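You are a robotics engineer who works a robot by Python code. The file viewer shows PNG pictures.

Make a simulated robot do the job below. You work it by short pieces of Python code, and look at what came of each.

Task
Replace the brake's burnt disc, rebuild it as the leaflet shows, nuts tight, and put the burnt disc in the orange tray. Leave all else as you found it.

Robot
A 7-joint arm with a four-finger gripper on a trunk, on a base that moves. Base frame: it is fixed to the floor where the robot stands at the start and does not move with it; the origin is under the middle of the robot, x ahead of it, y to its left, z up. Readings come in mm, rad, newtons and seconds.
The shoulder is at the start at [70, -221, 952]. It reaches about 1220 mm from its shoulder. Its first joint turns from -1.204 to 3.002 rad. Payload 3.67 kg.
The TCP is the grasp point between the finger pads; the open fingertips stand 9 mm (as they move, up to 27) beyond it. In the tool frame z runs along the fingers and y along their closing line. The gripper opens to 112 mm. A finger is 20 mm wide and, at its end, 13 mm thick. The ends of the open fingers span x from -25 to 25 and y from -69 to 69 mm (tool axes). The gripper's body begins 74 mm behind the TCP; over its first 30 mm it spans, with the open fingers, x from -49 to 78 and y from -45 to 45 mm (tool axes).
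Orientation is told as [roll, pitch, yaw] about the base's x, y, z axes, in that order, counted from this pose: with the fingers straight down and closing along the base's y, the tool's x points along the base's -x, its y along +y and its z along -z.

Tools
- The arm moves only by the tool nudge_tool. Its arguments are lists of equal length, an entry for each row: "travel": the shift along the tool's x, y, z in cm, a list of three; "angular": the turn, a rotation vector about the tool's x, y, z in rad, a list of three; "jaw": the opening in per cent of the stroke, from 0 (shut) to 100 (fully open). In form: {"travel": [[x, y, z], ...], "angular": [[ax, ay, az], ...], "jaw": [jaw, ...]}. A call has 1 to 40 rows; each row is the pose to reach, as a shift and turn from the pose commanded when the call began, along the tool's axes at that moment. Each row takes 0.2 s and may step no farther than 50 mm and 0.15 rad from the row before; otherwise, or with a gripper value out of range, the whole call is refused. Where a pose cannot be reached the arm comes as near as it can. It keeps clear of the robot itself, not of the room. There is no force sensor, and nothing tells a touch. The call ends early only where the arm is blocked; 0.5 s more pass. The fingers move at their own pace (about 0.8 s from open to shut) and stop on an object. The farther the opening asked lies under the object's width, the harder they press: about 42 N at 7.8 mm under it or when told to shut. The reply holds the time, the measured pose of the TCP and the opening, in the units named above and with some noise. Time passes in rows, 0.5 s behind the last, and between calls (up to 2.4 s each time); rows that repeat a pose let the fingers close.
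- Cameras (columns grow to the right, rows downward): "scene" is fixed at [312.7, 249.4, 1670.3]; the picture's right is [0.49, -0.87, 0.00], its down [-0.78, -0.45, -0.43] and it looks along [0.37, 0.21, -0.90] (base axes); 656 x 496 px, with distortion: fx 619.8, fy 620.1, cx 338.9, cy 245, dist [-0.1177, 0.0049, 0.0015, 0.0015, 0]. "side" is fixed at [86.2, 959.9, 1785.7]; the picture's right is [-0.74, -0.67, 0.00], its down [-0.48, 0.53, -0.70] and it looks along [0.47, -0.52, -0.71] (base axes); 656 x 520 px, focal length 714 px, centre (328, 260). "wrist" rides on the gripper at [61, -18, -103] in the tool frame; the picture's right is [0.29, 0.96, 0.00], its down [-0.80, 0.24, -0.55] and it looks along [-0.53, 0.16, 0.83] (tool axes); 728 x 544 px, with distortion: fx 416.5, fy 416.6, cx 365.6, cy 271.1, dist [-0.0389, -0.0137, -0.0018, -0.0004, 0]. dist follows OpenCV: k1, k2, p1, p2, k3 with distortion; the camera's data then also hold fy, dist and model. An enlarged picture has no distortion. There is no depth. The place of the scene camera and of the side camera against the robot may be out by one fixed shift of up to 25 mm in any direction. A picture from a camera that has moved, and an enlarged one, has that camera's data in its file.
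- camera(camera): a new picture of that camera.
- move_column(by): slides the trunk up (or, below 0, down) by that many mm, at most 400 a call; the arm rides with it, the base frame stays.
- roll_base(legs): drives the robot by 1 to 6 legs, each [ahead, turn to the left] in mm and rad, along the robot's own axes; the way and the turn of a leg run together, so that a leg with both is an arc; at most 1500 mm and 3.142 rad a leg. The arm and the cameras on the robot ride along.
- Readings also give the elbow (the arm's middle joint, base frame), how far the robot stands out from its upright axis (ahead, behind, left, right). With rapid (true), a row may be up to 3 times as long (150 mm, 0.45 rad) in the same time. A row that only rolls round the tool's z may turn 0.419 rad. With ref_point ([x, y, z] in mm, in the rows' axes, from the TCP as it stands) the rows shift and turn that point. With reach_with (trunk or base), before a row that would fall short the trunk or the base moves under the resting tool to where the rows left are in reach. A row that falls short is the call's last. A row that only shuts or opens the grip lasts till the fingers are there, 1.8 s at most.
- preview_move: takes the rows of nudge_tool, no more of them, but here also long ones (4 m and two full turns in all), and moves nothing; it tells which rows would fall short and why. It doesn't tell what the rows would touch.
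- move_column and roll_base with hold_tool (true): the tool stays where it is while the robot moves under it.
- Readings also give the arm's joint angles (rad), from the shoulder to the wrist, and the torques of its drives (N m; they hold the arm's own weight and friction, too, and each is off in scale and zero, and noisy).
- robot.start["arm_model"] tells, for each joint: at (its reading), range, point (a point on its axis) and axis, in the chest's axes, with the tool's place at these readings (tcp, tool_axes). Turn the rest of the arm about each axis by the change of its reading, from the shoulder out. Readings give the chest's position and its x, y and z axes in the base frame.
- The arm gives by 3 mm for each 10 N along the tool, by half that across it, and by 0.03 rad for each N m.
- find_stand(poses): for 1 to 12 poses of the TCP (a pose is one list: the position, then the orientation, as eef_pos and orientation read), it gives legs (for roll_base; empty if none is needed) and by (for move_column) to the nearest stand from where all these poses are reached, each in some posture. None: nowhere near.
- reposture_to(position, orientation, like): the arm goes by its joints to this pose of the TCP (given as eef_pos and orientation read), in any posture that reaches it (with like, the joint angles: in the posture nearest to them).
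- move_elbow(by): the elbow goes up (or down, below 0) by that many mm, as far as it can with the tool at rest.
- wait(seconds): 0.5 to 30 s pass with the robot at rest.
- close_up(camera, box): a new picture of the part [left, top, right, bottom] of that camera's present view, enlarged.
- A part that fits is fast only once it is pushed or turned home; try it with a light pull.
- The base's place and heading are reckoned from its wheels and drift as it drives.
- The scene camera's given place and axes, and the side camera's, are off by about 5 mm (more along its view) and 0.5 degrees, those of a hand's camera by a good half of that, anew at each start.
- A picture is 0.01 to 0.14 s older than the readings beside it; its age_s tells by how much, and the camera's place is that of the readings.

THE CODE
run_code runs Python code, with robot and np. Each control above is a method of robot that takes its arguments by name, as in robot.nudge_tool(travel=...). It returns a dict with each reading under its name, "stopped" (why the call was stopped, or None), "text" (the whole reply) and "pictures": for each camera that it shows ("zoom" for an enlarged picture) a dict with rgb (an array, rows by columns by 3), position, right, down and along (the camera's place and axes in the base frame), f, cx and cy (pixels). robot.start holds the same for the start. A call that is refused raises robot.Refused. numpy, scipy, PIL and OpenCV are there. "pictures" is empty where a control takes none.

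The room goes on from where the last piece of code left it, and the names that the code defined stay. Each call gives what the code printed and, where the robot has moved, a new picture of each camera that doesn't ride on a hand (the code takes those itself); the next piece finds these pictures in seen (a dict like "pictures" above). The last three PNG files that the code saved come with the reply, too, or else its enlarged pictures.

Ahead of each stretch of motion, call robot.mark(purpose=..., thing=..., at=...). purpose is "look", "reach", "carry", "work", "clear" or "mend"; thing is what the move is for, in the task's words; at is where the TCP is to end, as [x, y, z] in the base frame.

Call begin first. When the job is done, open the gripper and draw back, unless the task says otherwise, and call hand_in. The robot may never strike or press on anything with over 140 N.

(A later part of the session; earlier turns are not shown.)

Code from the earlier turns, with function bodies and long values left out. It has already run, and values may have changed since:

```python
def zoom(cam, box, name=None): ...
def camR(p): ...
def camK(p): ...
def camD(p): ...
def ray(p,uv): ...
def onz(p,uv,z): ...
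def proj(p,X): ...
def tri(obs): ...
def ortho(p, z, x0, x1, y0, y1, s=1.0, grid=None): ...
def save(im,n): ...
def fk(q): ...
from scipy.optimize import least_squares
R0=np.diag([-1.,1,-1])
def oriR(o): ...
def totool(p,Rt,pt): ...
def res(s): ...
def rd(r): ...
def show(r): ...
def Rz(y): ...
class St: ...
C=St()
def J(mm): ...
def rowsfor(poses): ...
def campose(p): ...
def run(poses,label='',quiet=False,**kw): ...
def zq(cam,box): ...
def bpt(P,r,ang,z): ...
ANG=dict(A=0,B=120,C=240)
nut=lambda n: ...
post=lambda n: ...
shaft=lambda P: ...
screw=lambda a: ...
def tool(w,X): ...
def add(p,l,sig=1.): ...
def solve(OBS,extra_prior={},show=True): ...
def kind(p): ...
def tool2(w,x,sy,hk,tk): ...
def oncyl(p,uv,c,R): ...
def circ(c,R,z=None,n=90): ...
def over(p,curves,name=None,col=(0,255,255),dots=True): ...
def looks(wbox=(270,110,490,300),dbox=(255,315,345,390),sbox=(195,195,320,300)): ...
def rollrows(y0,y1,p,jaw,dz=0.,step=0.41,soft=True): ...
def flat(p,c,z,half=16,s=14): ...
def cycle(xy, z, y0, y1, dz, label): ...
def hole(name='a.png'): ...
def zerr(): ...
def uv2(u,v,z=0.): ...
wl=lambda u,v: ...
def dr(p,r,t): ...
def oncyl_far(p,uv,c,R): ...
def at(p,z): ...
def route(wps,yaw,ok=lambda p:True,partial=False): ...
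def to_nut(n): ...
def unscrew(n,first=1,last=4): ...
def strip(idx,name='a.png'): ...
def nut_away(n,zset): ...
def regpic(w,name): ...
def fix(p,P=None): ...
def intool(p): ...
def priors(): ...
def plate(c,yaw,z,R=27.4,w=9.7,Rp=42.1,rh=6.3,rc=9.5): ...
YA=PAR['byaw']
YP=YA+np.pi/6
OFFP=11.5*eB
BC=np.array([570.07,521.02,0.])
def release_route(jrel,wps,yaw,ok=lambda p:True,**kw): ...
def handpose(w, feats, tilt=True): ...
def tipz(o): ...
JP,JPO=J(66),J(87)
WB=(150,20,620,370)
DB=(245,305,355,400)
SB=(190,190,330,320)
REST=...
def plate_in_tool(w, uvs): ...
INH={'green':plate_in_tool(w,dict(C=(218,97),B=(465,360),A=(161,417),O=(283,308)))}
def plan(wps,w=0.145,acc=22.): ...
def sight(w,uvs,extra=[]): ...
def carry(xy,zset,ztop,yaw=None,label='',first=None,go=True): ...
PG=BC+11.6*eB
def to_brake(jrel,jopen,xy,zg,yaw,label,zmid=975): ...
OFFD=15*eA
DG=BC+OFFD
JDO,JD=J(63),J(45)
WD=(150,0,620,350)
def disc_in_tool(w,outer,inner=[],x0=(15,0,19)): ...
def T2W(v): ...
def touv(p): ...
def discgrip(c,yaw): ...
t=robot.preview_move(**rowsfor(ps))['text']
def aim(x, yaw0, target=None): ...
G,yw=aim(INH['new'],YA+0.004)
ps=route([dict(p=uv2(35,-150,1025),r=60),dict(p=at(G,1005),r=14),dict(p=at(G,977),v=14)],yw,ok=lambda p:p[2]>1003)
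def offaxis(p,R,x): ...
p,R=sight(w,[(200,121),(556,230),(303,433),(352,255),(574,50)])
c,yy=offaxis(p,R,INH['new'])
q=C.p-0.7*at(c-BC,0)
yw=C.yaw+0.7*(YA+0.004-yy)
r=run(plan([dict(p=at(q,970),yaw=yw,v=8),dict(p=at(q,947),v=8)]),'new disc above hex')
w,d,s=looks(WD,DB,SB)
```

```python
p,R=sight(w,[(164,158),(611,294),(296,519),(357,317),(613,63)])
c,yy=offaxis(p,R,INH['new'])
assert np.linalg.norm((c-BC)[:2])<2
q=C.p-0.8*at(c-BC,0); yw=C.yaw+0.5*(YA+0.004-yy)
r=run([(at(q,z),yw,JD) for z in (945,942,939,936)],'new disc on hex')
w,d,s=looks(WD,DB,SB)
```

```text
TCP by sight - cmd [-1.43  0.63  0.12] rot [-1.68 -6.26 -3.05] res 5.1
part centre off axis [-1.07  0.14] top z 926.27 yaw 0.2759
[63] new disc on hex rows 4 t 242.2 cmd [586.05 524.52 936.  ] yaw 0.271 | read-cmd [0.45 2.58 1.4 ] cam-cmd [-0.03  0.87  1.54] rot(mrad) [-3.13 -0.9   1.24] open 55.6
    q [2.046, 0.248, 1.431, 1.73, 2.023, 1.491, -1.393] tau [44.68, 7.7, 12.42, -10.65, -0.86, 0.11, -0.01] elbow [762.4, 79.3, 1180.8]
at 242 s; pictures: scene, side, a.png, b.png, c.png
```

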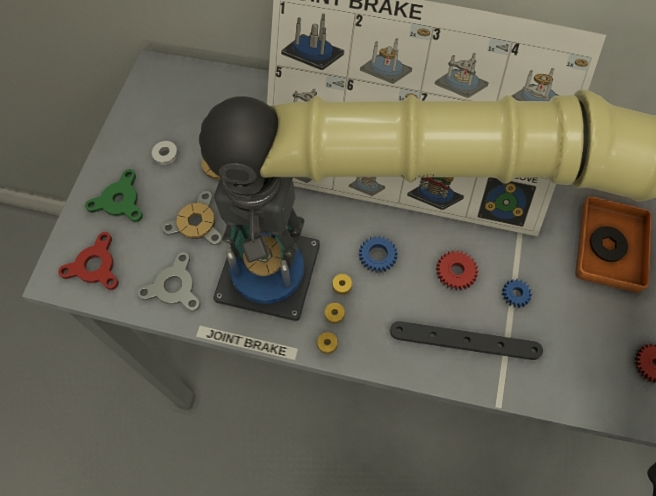

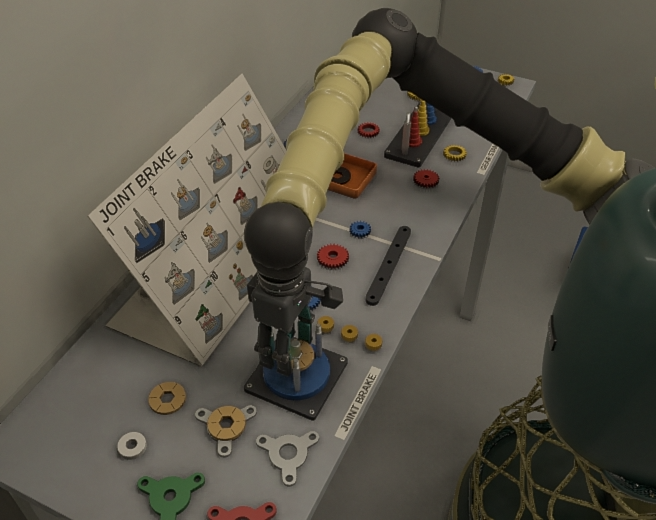

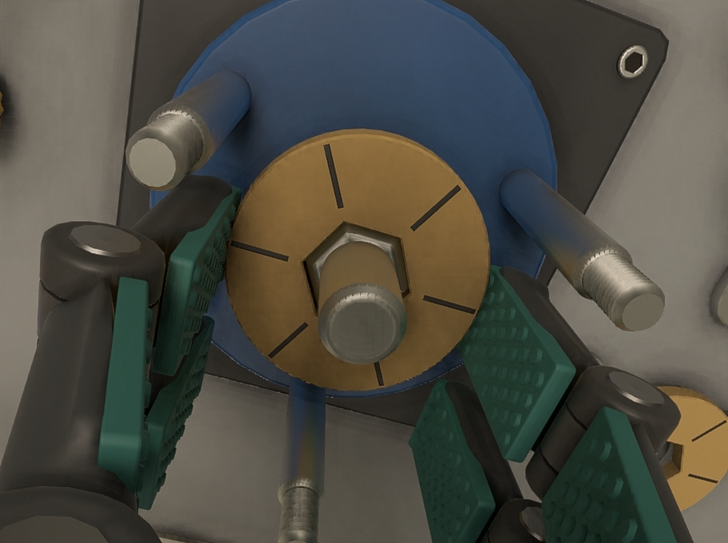

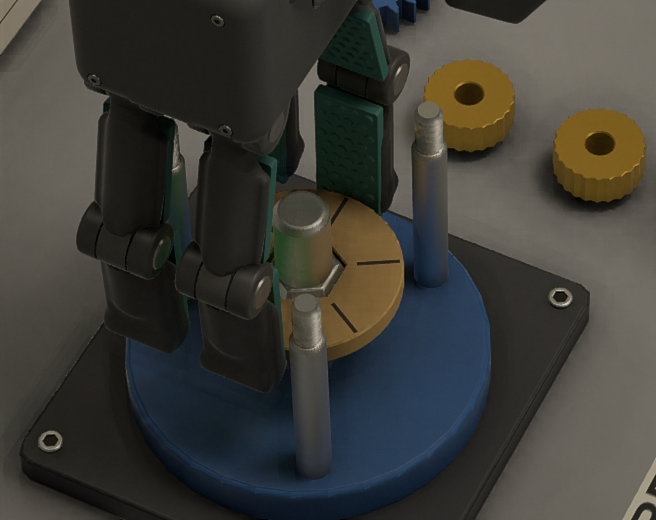

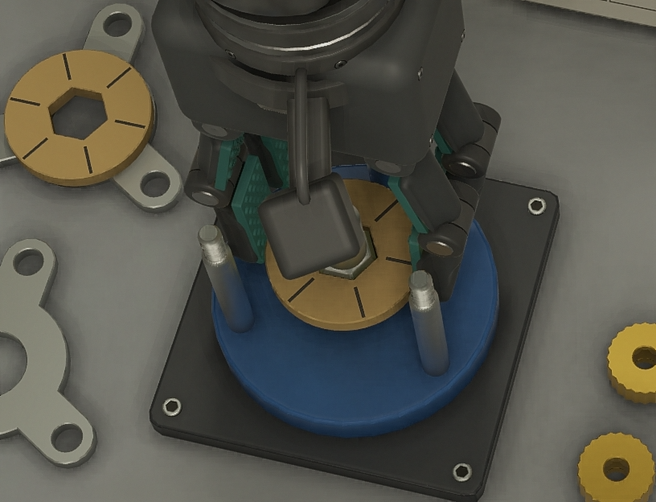

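```python
q=C.p+[-0.6,-0.1,0]
r=run(plan([dict(p=at(q,930),v=6),dict(p=at(q,914),v=7),dict(p=at(q,908.0),v=4)]),'new disc home')
w,d,s=looks(WD,DB,SB)
```

```text
[64] new disc home rows 6 t 243.6 cmd [585.45 524.42 908.  ] yaw 0.271 | read-cmd [-0.05  0.38  2.6 ] cam-cmd [-1.15  0.48  2.98] rot(mrad) [0.28 0.53 0.42] open 55.6
    q [2.023, 0.248, 1.41, 1.752, 1.993, 1.457, -1.377] tau [44.51, 4.11, 10.72, -7.02, -0.04, 0.13, 0.03] elbow [770.3, 82.2, 1169.8]
at 244 s; pictures: scene, side, a.png, b.png, c.png
```

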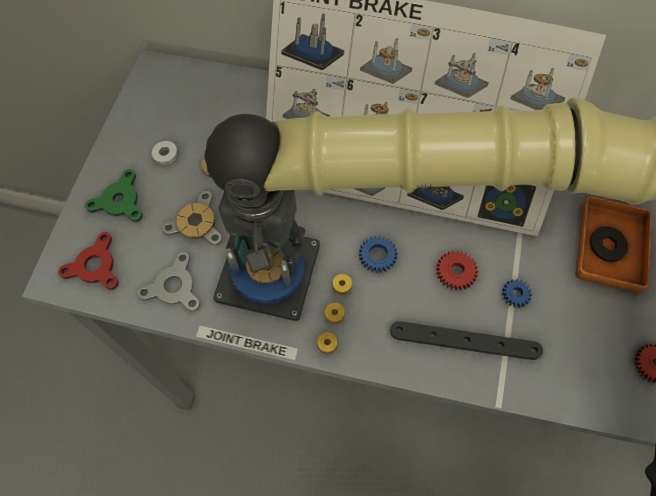

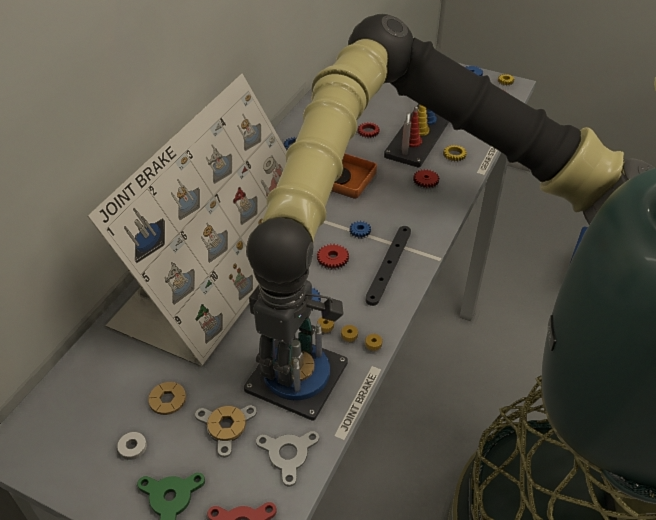

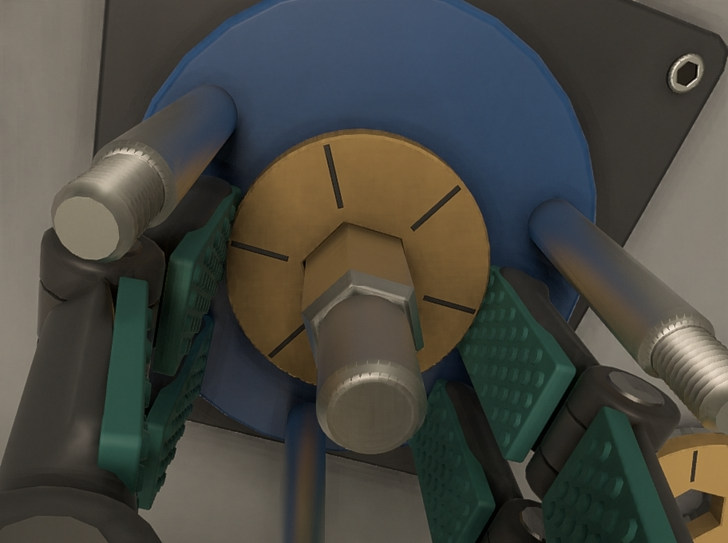

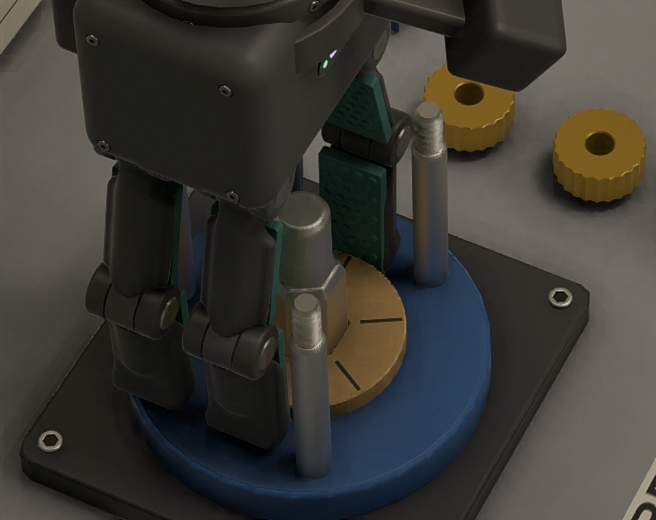

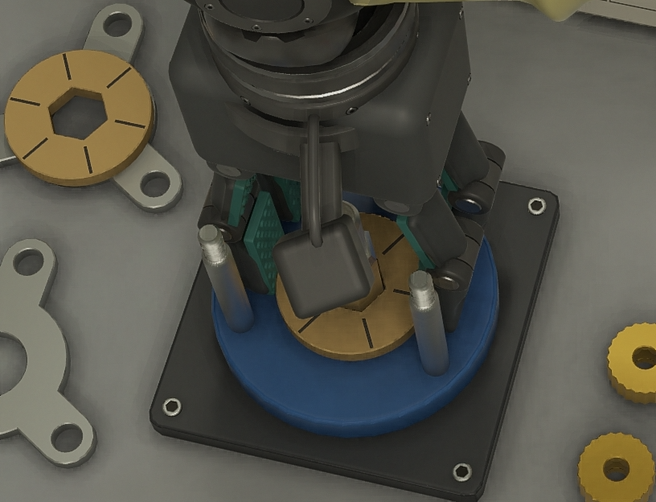

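```python
def to_rest(jrel,jopen,xy,zg,yaw,label):
    ps=release_route(jrel,[dict(p=at(C.p,max(C.p[2]+10,985)),v=18),dict(p=at(C.p,1004),r=14),dict(p=at(xy,1004),jaw=jopen,r=45),dict(p=at(xy,zg+14)),dict(p=at(xy,zg),v=6)],yaw,ok=lambda p:p[2]>990 or (p[2]>935 and np.linalg.norm(p[:2]-BC[:2])>120))
    t=robot.preview_move(**rowsfor(ps))['text']; assert 'every row is in reach' in t,t
    return run(ps,label)
robot.mark(purpose='reach',thing='lower steel plate',at=list(at(REST['steel1']+OFFP,882)))
r=to_rest(JDO,JPO,REST['steel1']+OFFP+[0.2,0.4,0],881.8,YP,'around steel1 (rest)')
w=zq('wrist',WB); save(w['rgb'],'a.png')
sS=zq('scene',(220,215,310,300)); save(sS['rgb'],'b.png')
```

```text
[65] around steel1 (rest) rows 17 t 247.6 cmd [478.88 635.11 881.8 ] yaw 0.794 | read-cmd [ 0.42 -0.21 -0.2 ] cam-cmd [ 0.76 -0.2  -1.09] rot(mrad) [-4.74 -2.6  -0.78] open 87.3
    q [1.941, -0.028, 1.471, 1.555, 1.943, 1.478, -1.798] tau [47.61, 9.34, 12.21, -7.59, 0.24, -0.02, 0.0] elbow [711.1, 211.7, 1137.0]
at 248 s; pictures: scene, side, a.png, b.png
```

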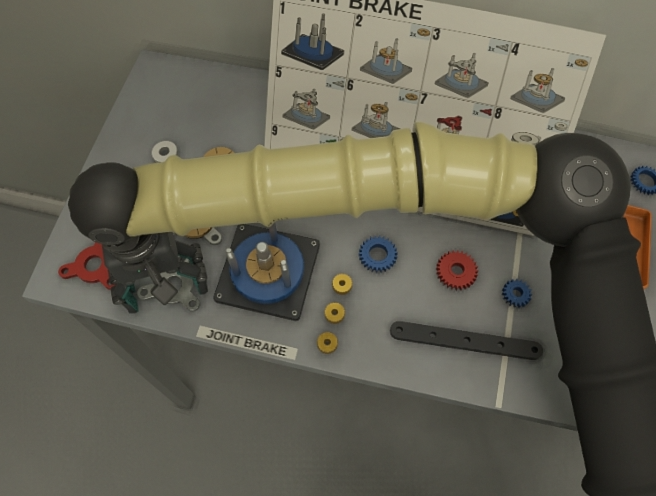

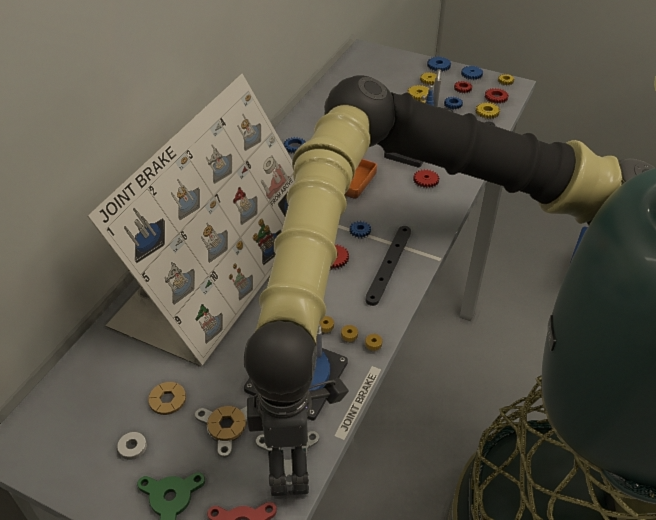

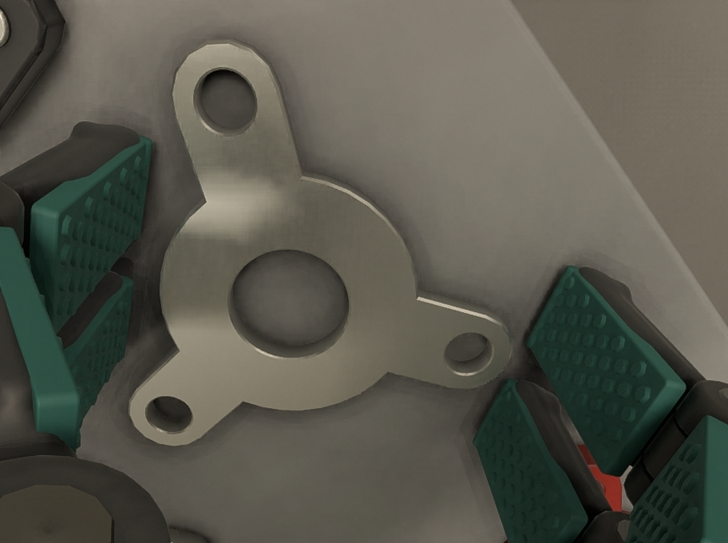

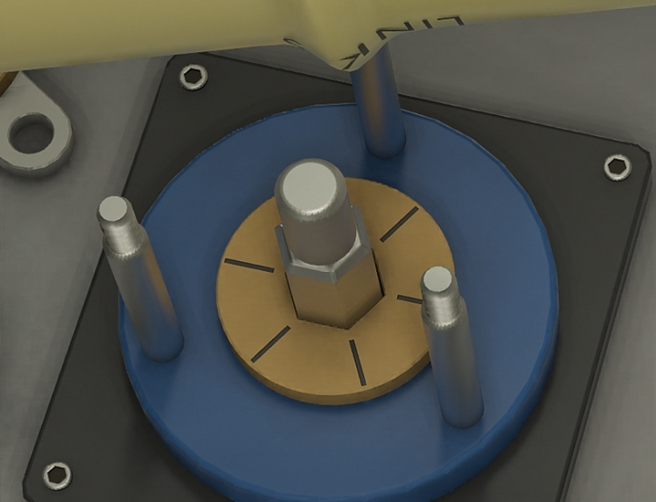

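```python
x=plate_in_tool(w,dict(C=(225,100),B=(468,353),A=(169,414),O=(289,303)))
def grip_plate(label,dz=0.):
    q=C.p+[0,0,dz]; r=run([(q,C.yaw,JP),(q,C.yaw,JP)],label); assert 76<r['opening']<79; return r
def to_hover(G,yw,zh,label,ztop=1003):
    ps=route([dict(p=C.p+[0,0,10],v=10),dict(p=at(C.p,ztop),r=30),dict(p=at(G,ztop),r=12),dict(p=at(G,zh),v=10)],yw,ok=lambda p:p[2]>950)
    return run(ps,label)
grip_plate('grip steel1 (rest)',0.3)
robot.mark(purpose='carry',thing='lower steel plate',at=list(at(PG,912)))
r=to_hover(PG+[0.5,0,0],YP-0.005,985,'steel1 over studs')
w,d,s=looks(WB,DB,SB)
```

```text
plate in tool [ -0.32 -10.62  17.65  -6.61  -2.03  -9.07] res 1.8
[66] grip steel1 (rest) rows 2 t 248.4 cmd [478.88 635.11 882.1 ] yaw 0.794 | read-cmd [ 0.72 -0.71  1.7 ] cam-cmd [-0.51 -2.25  1.02] rot(mrad) [-3.9  -1.17 -2.2 ] open 77.4
    q [1.941, -0.028, 1.473, 1.555, 1.944, 1.478, -1.798] tau [45.59, 10.1, 12.92, -7.19, 0.02, 0.01, 0.07] elbow [708.2, 211.0, 1136.1]
[67] steel1 over studs rows 11 t 251.0 cmd [562.3  529.15 985.  ] yaw 0.789 | read-cmd [ 0.2  -0.45  2.6 ] cam-cmd [0.2  1.01 2.35] rot(mrad) [-3.25 -1.12  4.01] open 77.4
    q [2.025, 0.222, 1.557, 1.695, 2.019, 1.604, -1.868] tau [44.49, 5.32, 13.0, -8.74, -0.05, -0.04, 0.08] elbow [762.1, 93.2, 1177.2]
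at 251 s; pictures: scene, side, a.png, b.png, c.png
```

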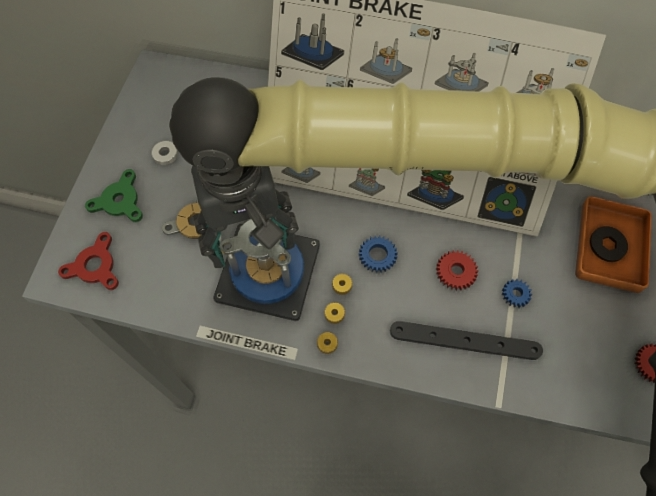

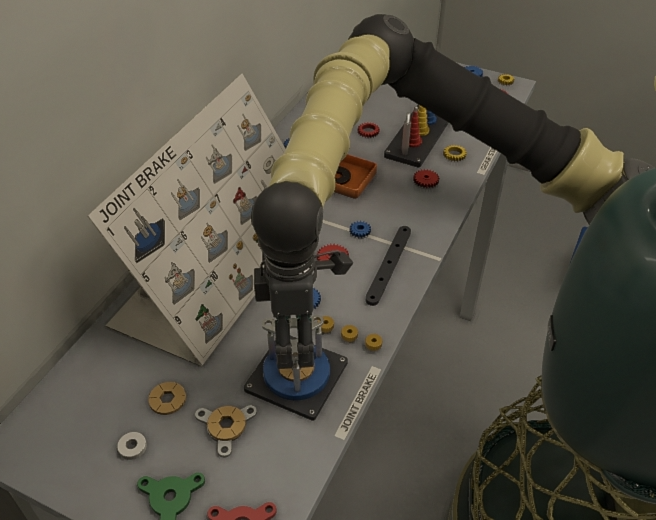

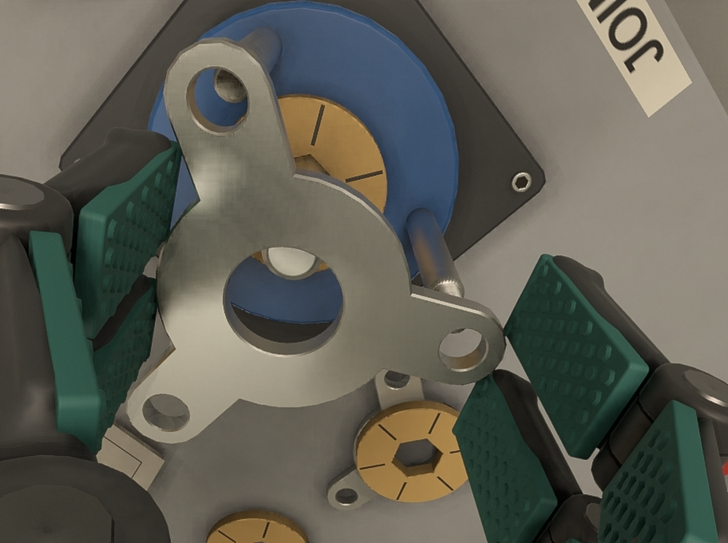

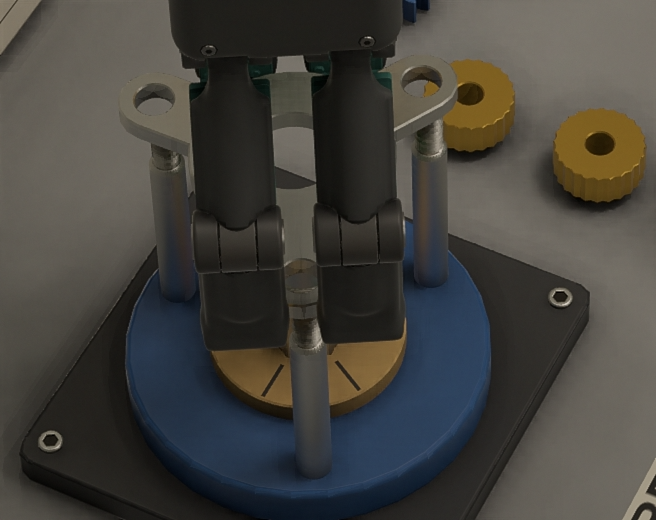

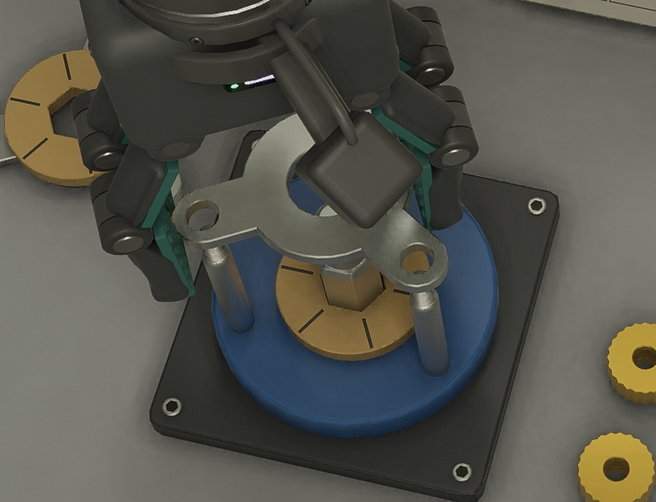

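```python
def plate_world(obs,z0):
    # obs: (picture, ear, uv) of hole centres on the top face in the fixed cameras
    def res(x):
        return np.concatenate([proj(fix(p),[x[0]+42.05*np.cos(x[3]+np.radians(ANG[n])),x[1]+42.05*np.sin(x[3]+np.radians(ANG[n])),x[2]])[0]-uv for p,n,uv in obs])
    s_=least_squares(res,[BC[0],BC[1],z0,YA]); x=s_.x
    print('plate off axis',x[:2]-BC[:2],'top z',round(x[2],2),'yaw err mrad',round((x[3]-YA)*1000,1),'res',np.abs(s_.fun).max().round(1)); return x
x=plate_in_tool(w,dict(C=(217,99),B=(463,349),A=(165,412),O=(283,301)))
p,R=sight(w,[(230,87),(292,259),(521,182)]); c,yy=offaxis(p,R,x); print('yaw err',yy-YP)
X=plate_world([(d,'A',(154,98)),(d,'C',(421,81)),(s,'B',(202,214)),(s,'C',(416,260))],970)
```

```text
plate in tool [ -0.49 -11.88  18.37  -4.99  -0.28 -16.39] res 1.5
TCP by sight - cmd [-0.2   0.02  0.06] rot [ 0.98 -1.63 -0.24] res 2.0
part centre off axis [0.83 0.14] top z 966.7 yaw 0.8052
yaw err 0.011144864249051367
plate off axis [1.31 1.14] top z 968.24 yaw err mrad 7.4 res 0.6
at 251 s; pictures: none, as the robot has not moved
```

```python
q=C.p+[-1.1,-0.8,0]; yw=C.yaw-0.008
r=run([(at(q,z),yw,JP) for z in (983,980,976,972)],'steel1 on threads')
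w,d,s=looks(WB,DB,SB)
```

```text
[68] steel1 on threads rows 4 t 252.1 cmd [561.2  528.35 972.  ] yaw 0.781 | read-cmd [-0.4   0.75  0.2 ] cam-cmd [-0.83  1.48  1.09] rot(mrad) [-4.96 -2.08  3.63] open 77.4
    q [2.014, 0.223, 1.546, 1.71, 2.009, 1.588, -1.852] tau [46.09, 6.37, 13.14, -8.05, 0.06, -0.23, -0.02] elbow [764.1, 94.0, 1169.5]
at 252 s; pictures: scene, side, a.png, b.png, c.png
```

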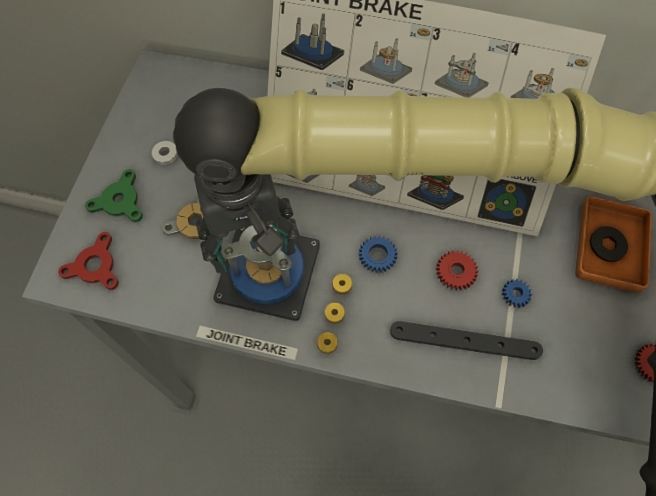

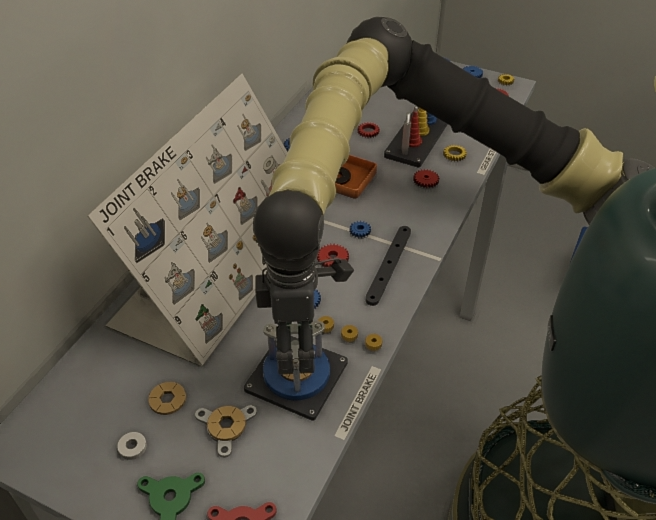

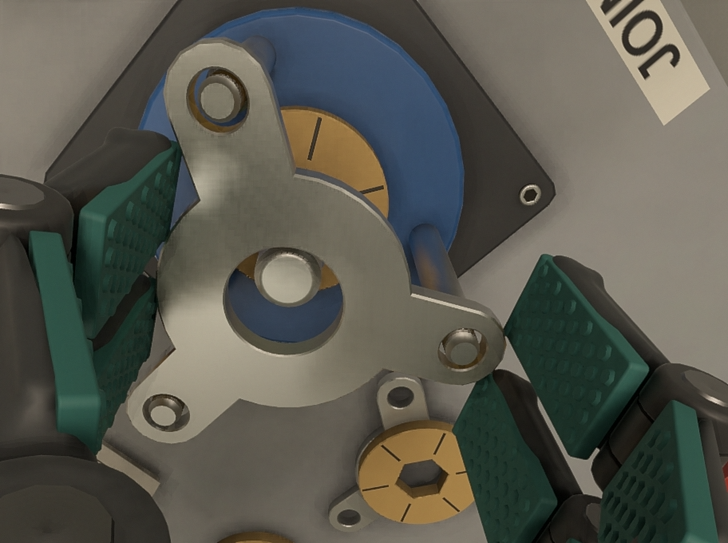

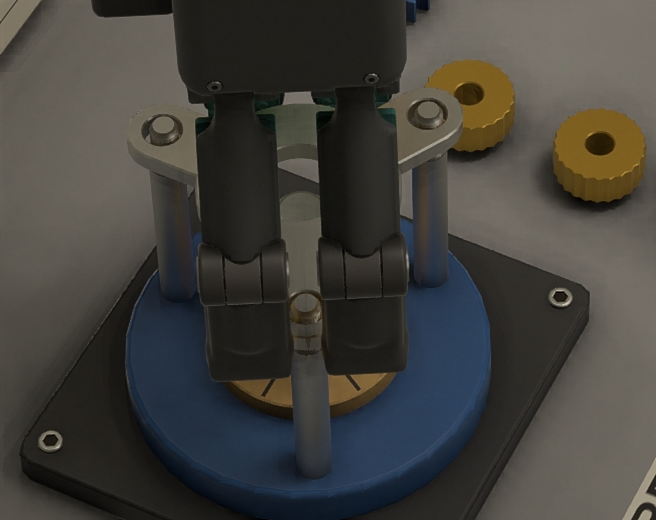

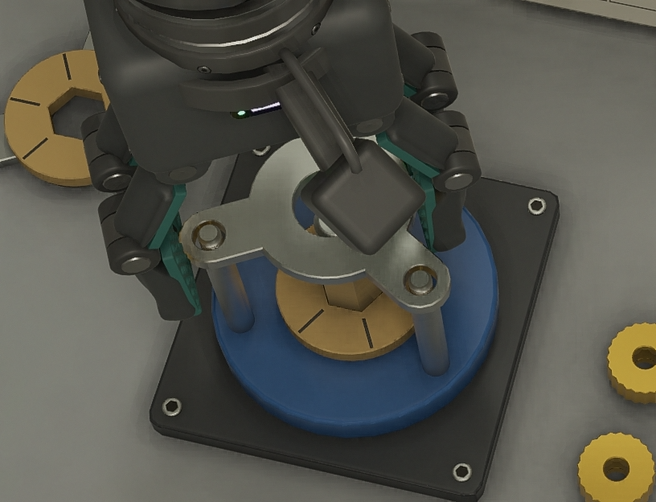

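```python
def slide(q,zhome,jaw,label,zcheck=955):
    z=C.p[2]; ps=[]
    while z-3.5>zcheck: z-=3.5; ps.append((at(q,z),C.yaw,jaw))
    r=run(ps,label+' shoulder')
    if r['stopped'] or zerr()>2.8: print('held up',zerr()); return r
    return run(plan([dict(p=at(q,zhome+6),v=9),dict(p=at(q,zhome),v=4)]),label+' home')
r=slide(C.p+[0.2,-0.2,0],888.8+6+18.4-1.3,JP,'steel1')
w,d,s=looks(WB,DB,SB)
```

```text
[69] steel1 shoulder rows 4 t 253.2 cmd [561.4  528.15 958.  ] yaw 0.781 | read-cmd [-0.2  -0.35  1.7 ] cam-cmd [-0.66 -0.01 -0.4 ] rot(mrad) [-0.33 -0.64  1.42] open 77.4
    q [2.002, 0.227, 1.536, 1.726, 1.993, 1.569, -1.841] tau [46.06, 5.59, 13.62, -8.38, 0.14, -0.22, 0.01] elbow [768.2, 93.5, 1165.2]
[70] steel1 home rows 7 t 255.0 cmd [561.4  528.15 911.9 ] yaw 0.781 | read-cmd [0.6  1.55 2.4 ] cam-cmd [-1.22 -0.17  1.87] rot(mrad) [-3.04 -1.33  2.04] open 77.4
    q [1.962, 0.229, 1.499, 1.763, 1.946, 1.522, -1.824] tau [43.8, 2.25, 11.2, -4.86, 1.02, 0.08, 0.19] elbow [773.3, 95.9, 1147.7]
at 255 s; pictures: scene, side, a.png, b.png, c.png
```

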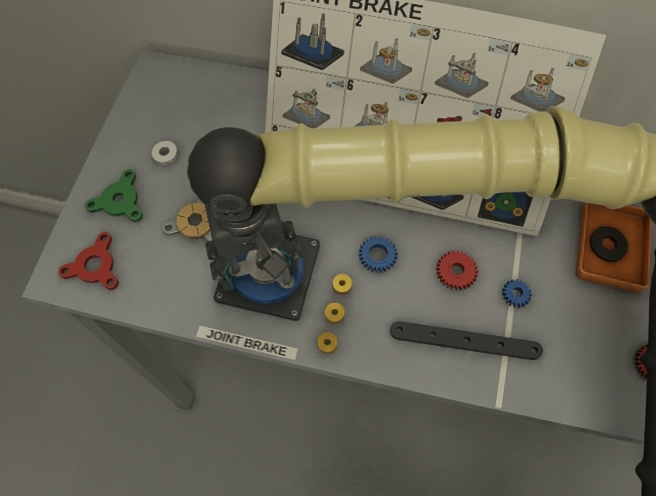

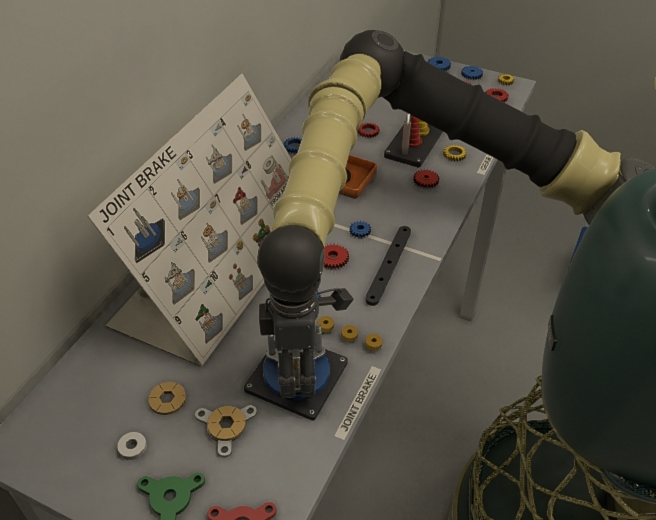

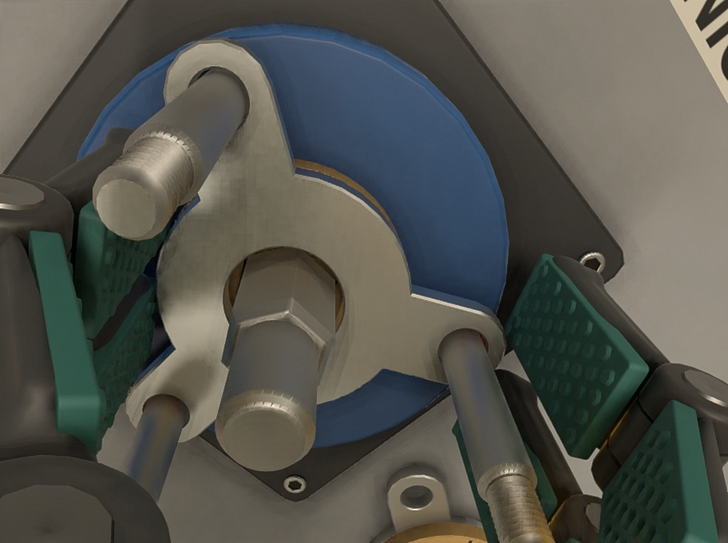

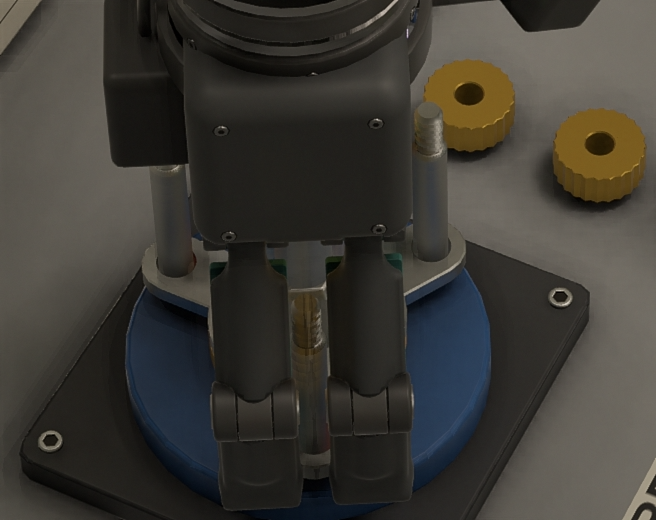

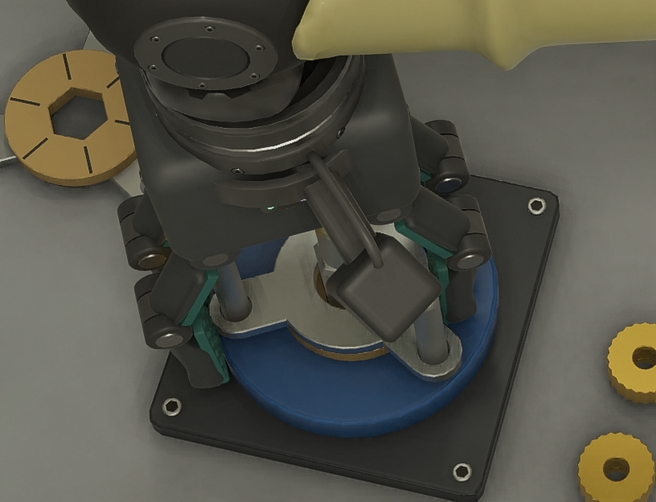

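```python
robot.mark(purpose='reach',thing='middle disc',at=list(at(REST['disc2']+OFFD,892.5)))
r=to_rest(JPO,JDO,REST['disc2']+OFFD+[-0.3,0,0],892.4,YA,'around disc2 (rest)')
w=zq('wrist',WD); save(w['rgb'],'a.png')
dS=zq('side',(255,315,345,390)); save(dS['rgb'],'b.png')
```

```text
[71] around disc2 (rest) rows 16 t 258.7 cmd [601.52 660.02 892.4 ] yaw 0.270 | read-cmd [-0.92  0.48  1.8 ] cam-cmd [-0.65 -0.04  0.83] rot(mrad) [0.48 3.38 1.72] open 62.7
    q [1.943, 0.016, 1.405, 1.365, 1.97, 1.497, -1.518] tau [50.13, 9.7, 12.52, -7.53, 0.18, -0.19, 0.14] elbow [719.2, 194.0, 1137.3]
at 259 s; pictures: scene, side, a.png, b.png
```

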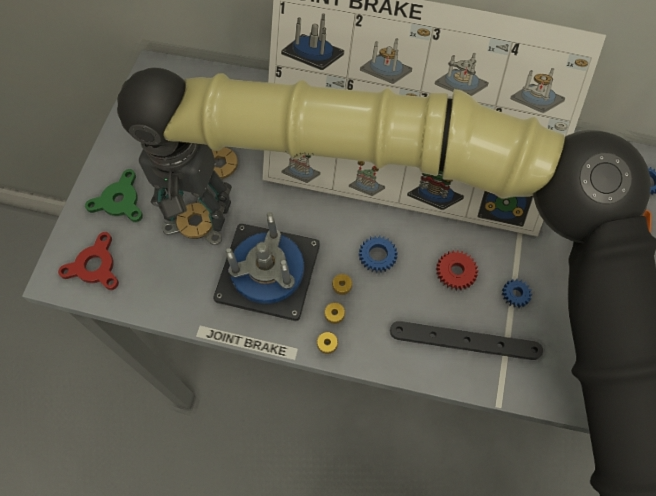

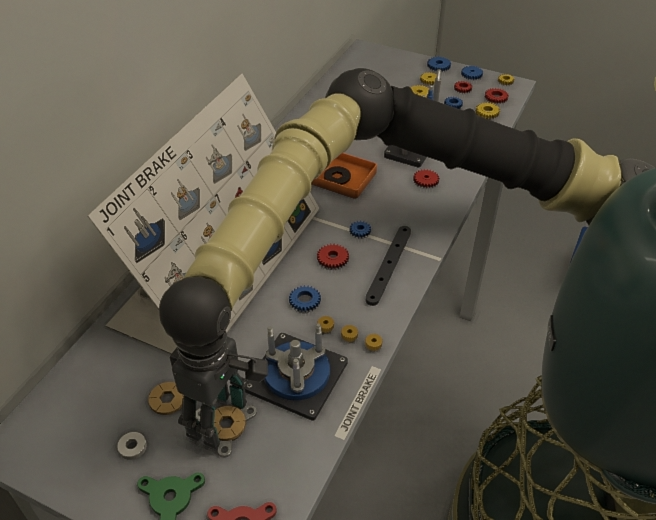

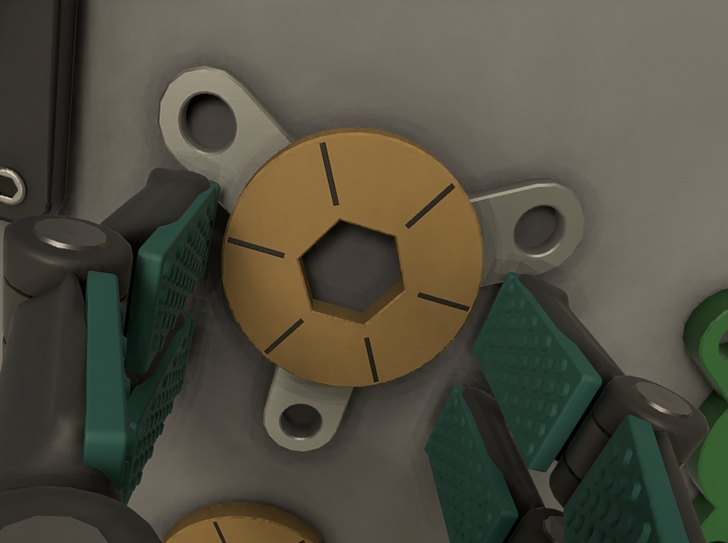

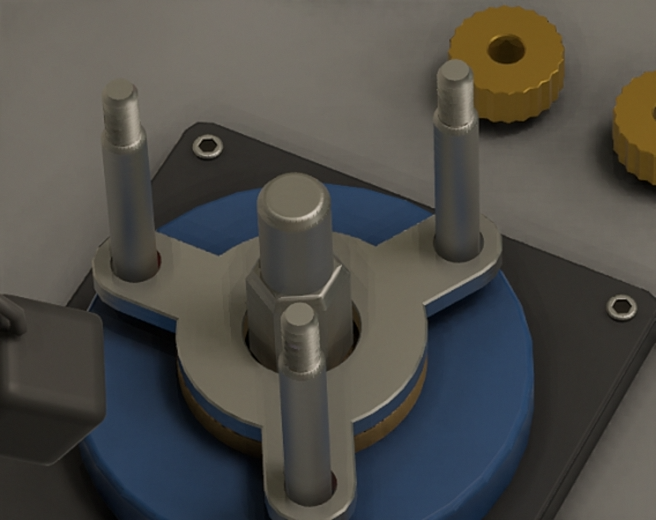

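```python
x=disc_in_tool(w,[(323,143),(453,185),(468,308),(376,381),(266,351),(228,240)],[(336,205),(407,226),(418,295),(367,338),(302,321),(284,255)])
def grip_disc(x,label):
    assert abs(x[0]-15)<2.5 and abs(x[1])<2.5 and 18.3<x[2]<22.5
    q=C.p+T2W([0,0.7*x[1],0.8*(x[2]-20.2)])
    r=run([(q,C.yaw,JD),(q,C.yaw,JD)],label); assert 54<r['opening']<57
grip_disc(x,'grip disc2 (rest)')
robot.mark(purpose='carry',thing='middle disc',at=list(at(DG,922)))
G,yw=aim(np.r_[x[0],0,x[2:]],YA+0.004)
r=to_hover(G+[0.3,-0.3,0],yw,976,'disc2 over hub',ztop=1005)
w,d,s=looks(WD,DB,SB)
```

```text
disc in tool [15.23 -0.95 22.33  3.12  2.69 -0.82 15.15] res 1.3
[72] grip disc2 (rest) rows 2 t 259.3 cmd [601.7  659.38 890.7 ] yaw 0.270 | read-cmd [-1.1   0.92  1.5 ] cam-cmd [-1.06 -0.79  2.52] rot(mrad) [-1.09  4.48 -0.74] open 55.9
    q [1.941, 0.017, 1.403, 1.368, 1.969, 1.497, -1.518] tau [49.47, 7.91, 11.31, -7.2, 0.12, -0.02, 0.11] elbow [723.3, 193.9, 1132.9]
[73] disc2 over hub rows 12 t 262.2 cmd [585.04 524.84 976.  ] yaw 0.274 | read-cmd [ 0.06 -1.34  1.2 ] cam-cmd [ 0.23 -1.04  1.34] rot(mrad) [-1.62  3.8  -2.73] open 55.9
    q [2.061, 0.25, 1.484, 1.696, 2.049, 1.55, -1.401] tau [45.59, 4.95, 12.37, -9.19, 0.3, 0.01, 0.05] elbow [761.9, 73.7, 1188.8]
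at 262 s; pictures: scene, side, a.png, b.png, c.png
```

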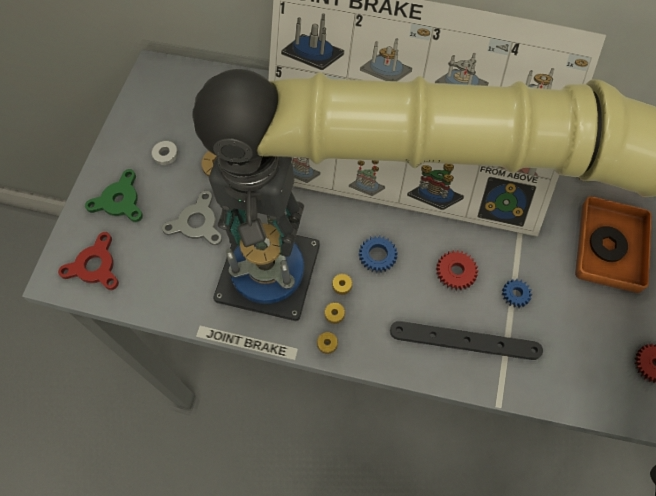

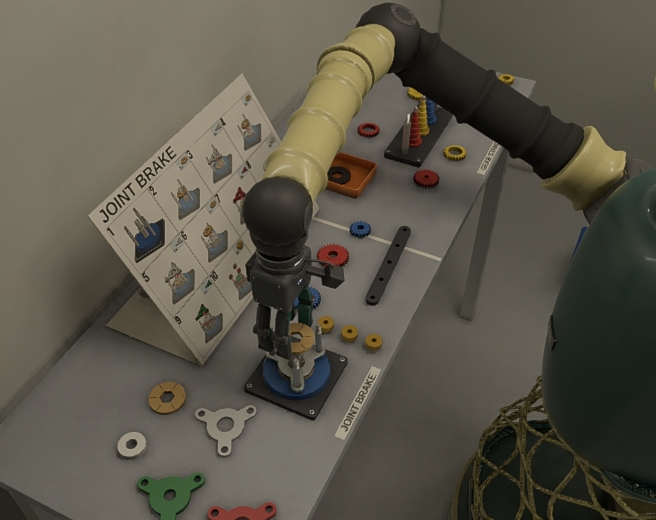

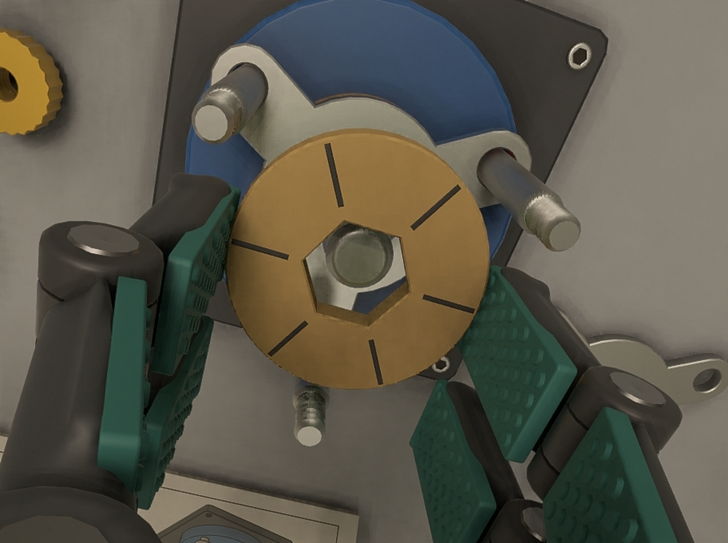

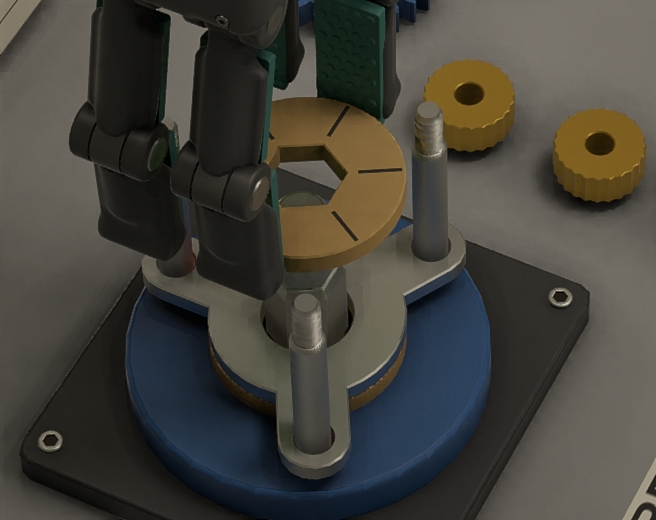

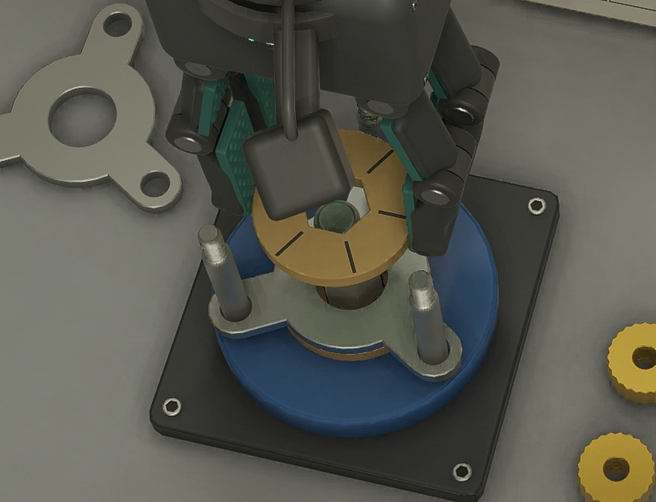

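```python
x=INH['disc2']=disc_in_tool(w,[(328,144),(459,186),(474,310),(381,383),(271,354),(232,241)],[(341,206),(413,227),(424,297),(373,340),(306,322),(288,257)])
p,R=sight(w,[(211,123),(565,235),(309,436),(359,258),(579,56),(441,365)])
c,yy=offaxis(p,R,x)
assert np.linalg.norm((c-BC)[:2])<2.2
q=C.p-0.8*at(c-BC,0); yw=C.yaw+0.7*(YA+0.004-yy)
r=run(plan([dict(p=at(q,970),yaw=yw,v=8),dict(p=at(q,946),v=8)]),'disc2 above hex')
w,d,s=looks(WD,DB,SB)
```

```text
disc in tool [15.6   0.03 21.14 -0.91  4.84 -4.1  15.21] res 1.4
TCP by sight - cmd [ 0.17 -0.88  1.18] rot [-1.92  1.88 -4.54] res 1.1
part centre off axis [ 0.05 -1.22] top z 956.08 yaw 0.2732
[74] disc2 above hex rows 4 t 263.4 cmd [585.   525.82 946.  ] yaw 0.274 | read-cmd [0.7  0.08 0.8 ] cam-cmd [ 0.41 -0.99  0.57] rot(mrad) [-1.07  3.58 -4.11] open 55.9
    q [2.035, 0.25, 1.461, 1.721, 2.019, 1.515, -1.389] tau [46.19, 5.89, 11.83, -8.07, 0.12, -0.24, 0.06] elbow [766.2, 80.4, 1176.5]
at 263 s; pictures: scene, side, a.png, b.png, c.png
```

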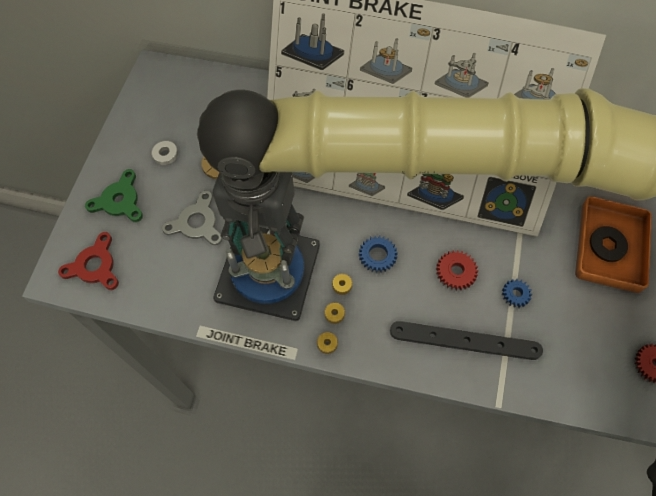

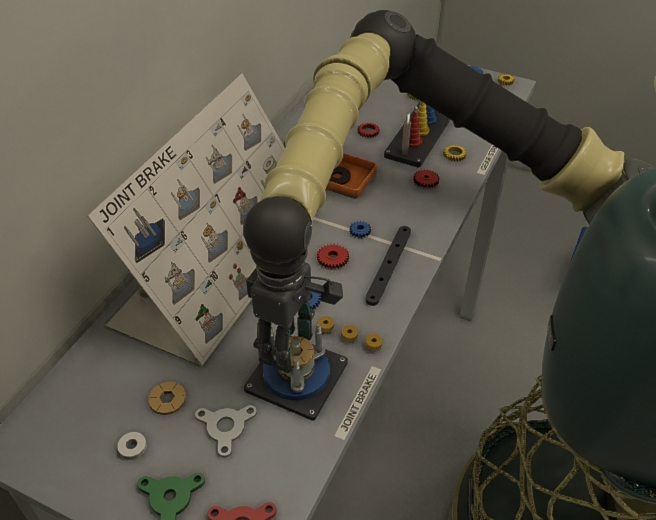

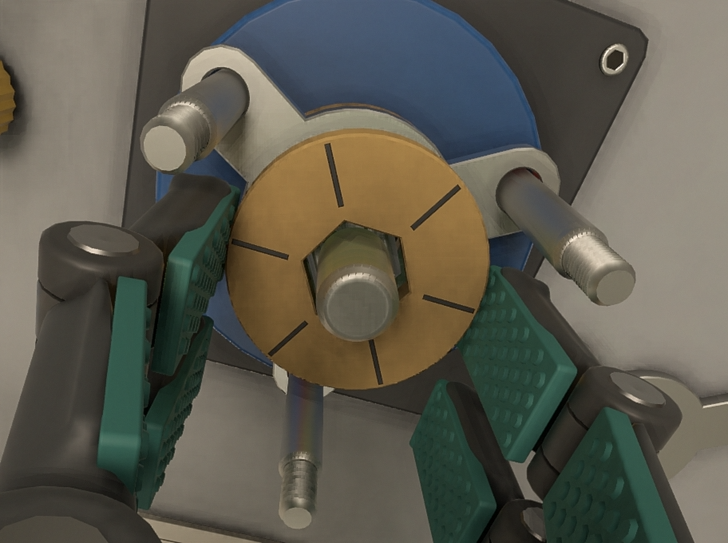

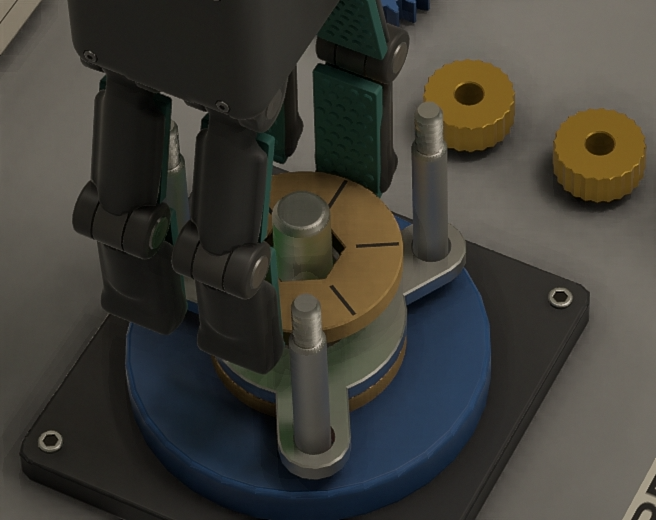

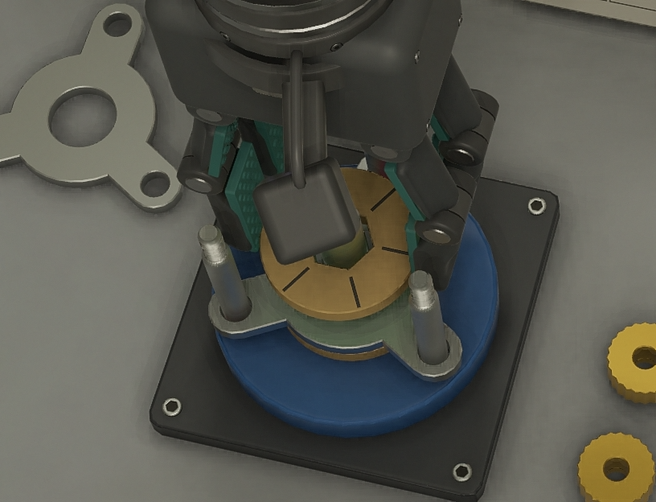

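```python
p,R=sight(w,[(164,148),(616,288),(296,517),(358,311),(614,59)])
c,yy=offaxis(p,R,x)
assert np.linalg.norm((c-BC)[:2])<1.5
q=C.p-0.5*at(c-BC,0)
r=run([(at(q,z),C.yaw,JD) for z in (944,941.5,939,936)],'disc2 on hex')
if zerr()<2.5: r=run(plan([dict(p=at(q,927),v=6),dict(p=at(q,901.8+x[2]-1.3),v=4)]),'disc2 home')
w,d,s=looks(WD,DB,SB)
```

```text
TCP by sight - cmd [0.03 0.03 0.36] rot [-0.41 -0.55 -3.8 ] res 3.9
part centre off axis [-0.08  0.67] top z 925.21 yaw 0.2748
[75] disc2 on hex rows 4 t 264.5 cmd [585.04 525.48 936.  ] yaw 0.274 | read-cmd [-0.04  1.32  0.4 ] cam-cmd [ 0.91 -0.7   1.04] rot(mrad) [-3.51  4.58 -2.29] open 55.9
    q [2.026, 0.248, 1.452, 1.728, 2.011, 1.506, -1.384] tau [45.57, 4.73, 12.74, -9.14, 0.17, -0.65, 0.15] elbow [770.9, 80.8, 1174.4]
[76] disc2 home rows 4 t 265.6 cmd [585.04 525.48 921.64] yaw 0.274 | read-cmd [-0.34 -0.68  1.36] cam-cmd [-1.13 -0.47  2.52] rot(mrad) [-4.55  5.26 -3.44] open 55.9
    q [2.016, 0.248, 1.442, 1.738, 1.997, 1.492, -1.379] tau [44.79, 2.36, 12.11, -8.01, 0.38, -0.73, 0.2] elbow [770.4, 81.4, 1170.2]
at 266 s; pictures: scene, side, a.png, b.png, c.png
```

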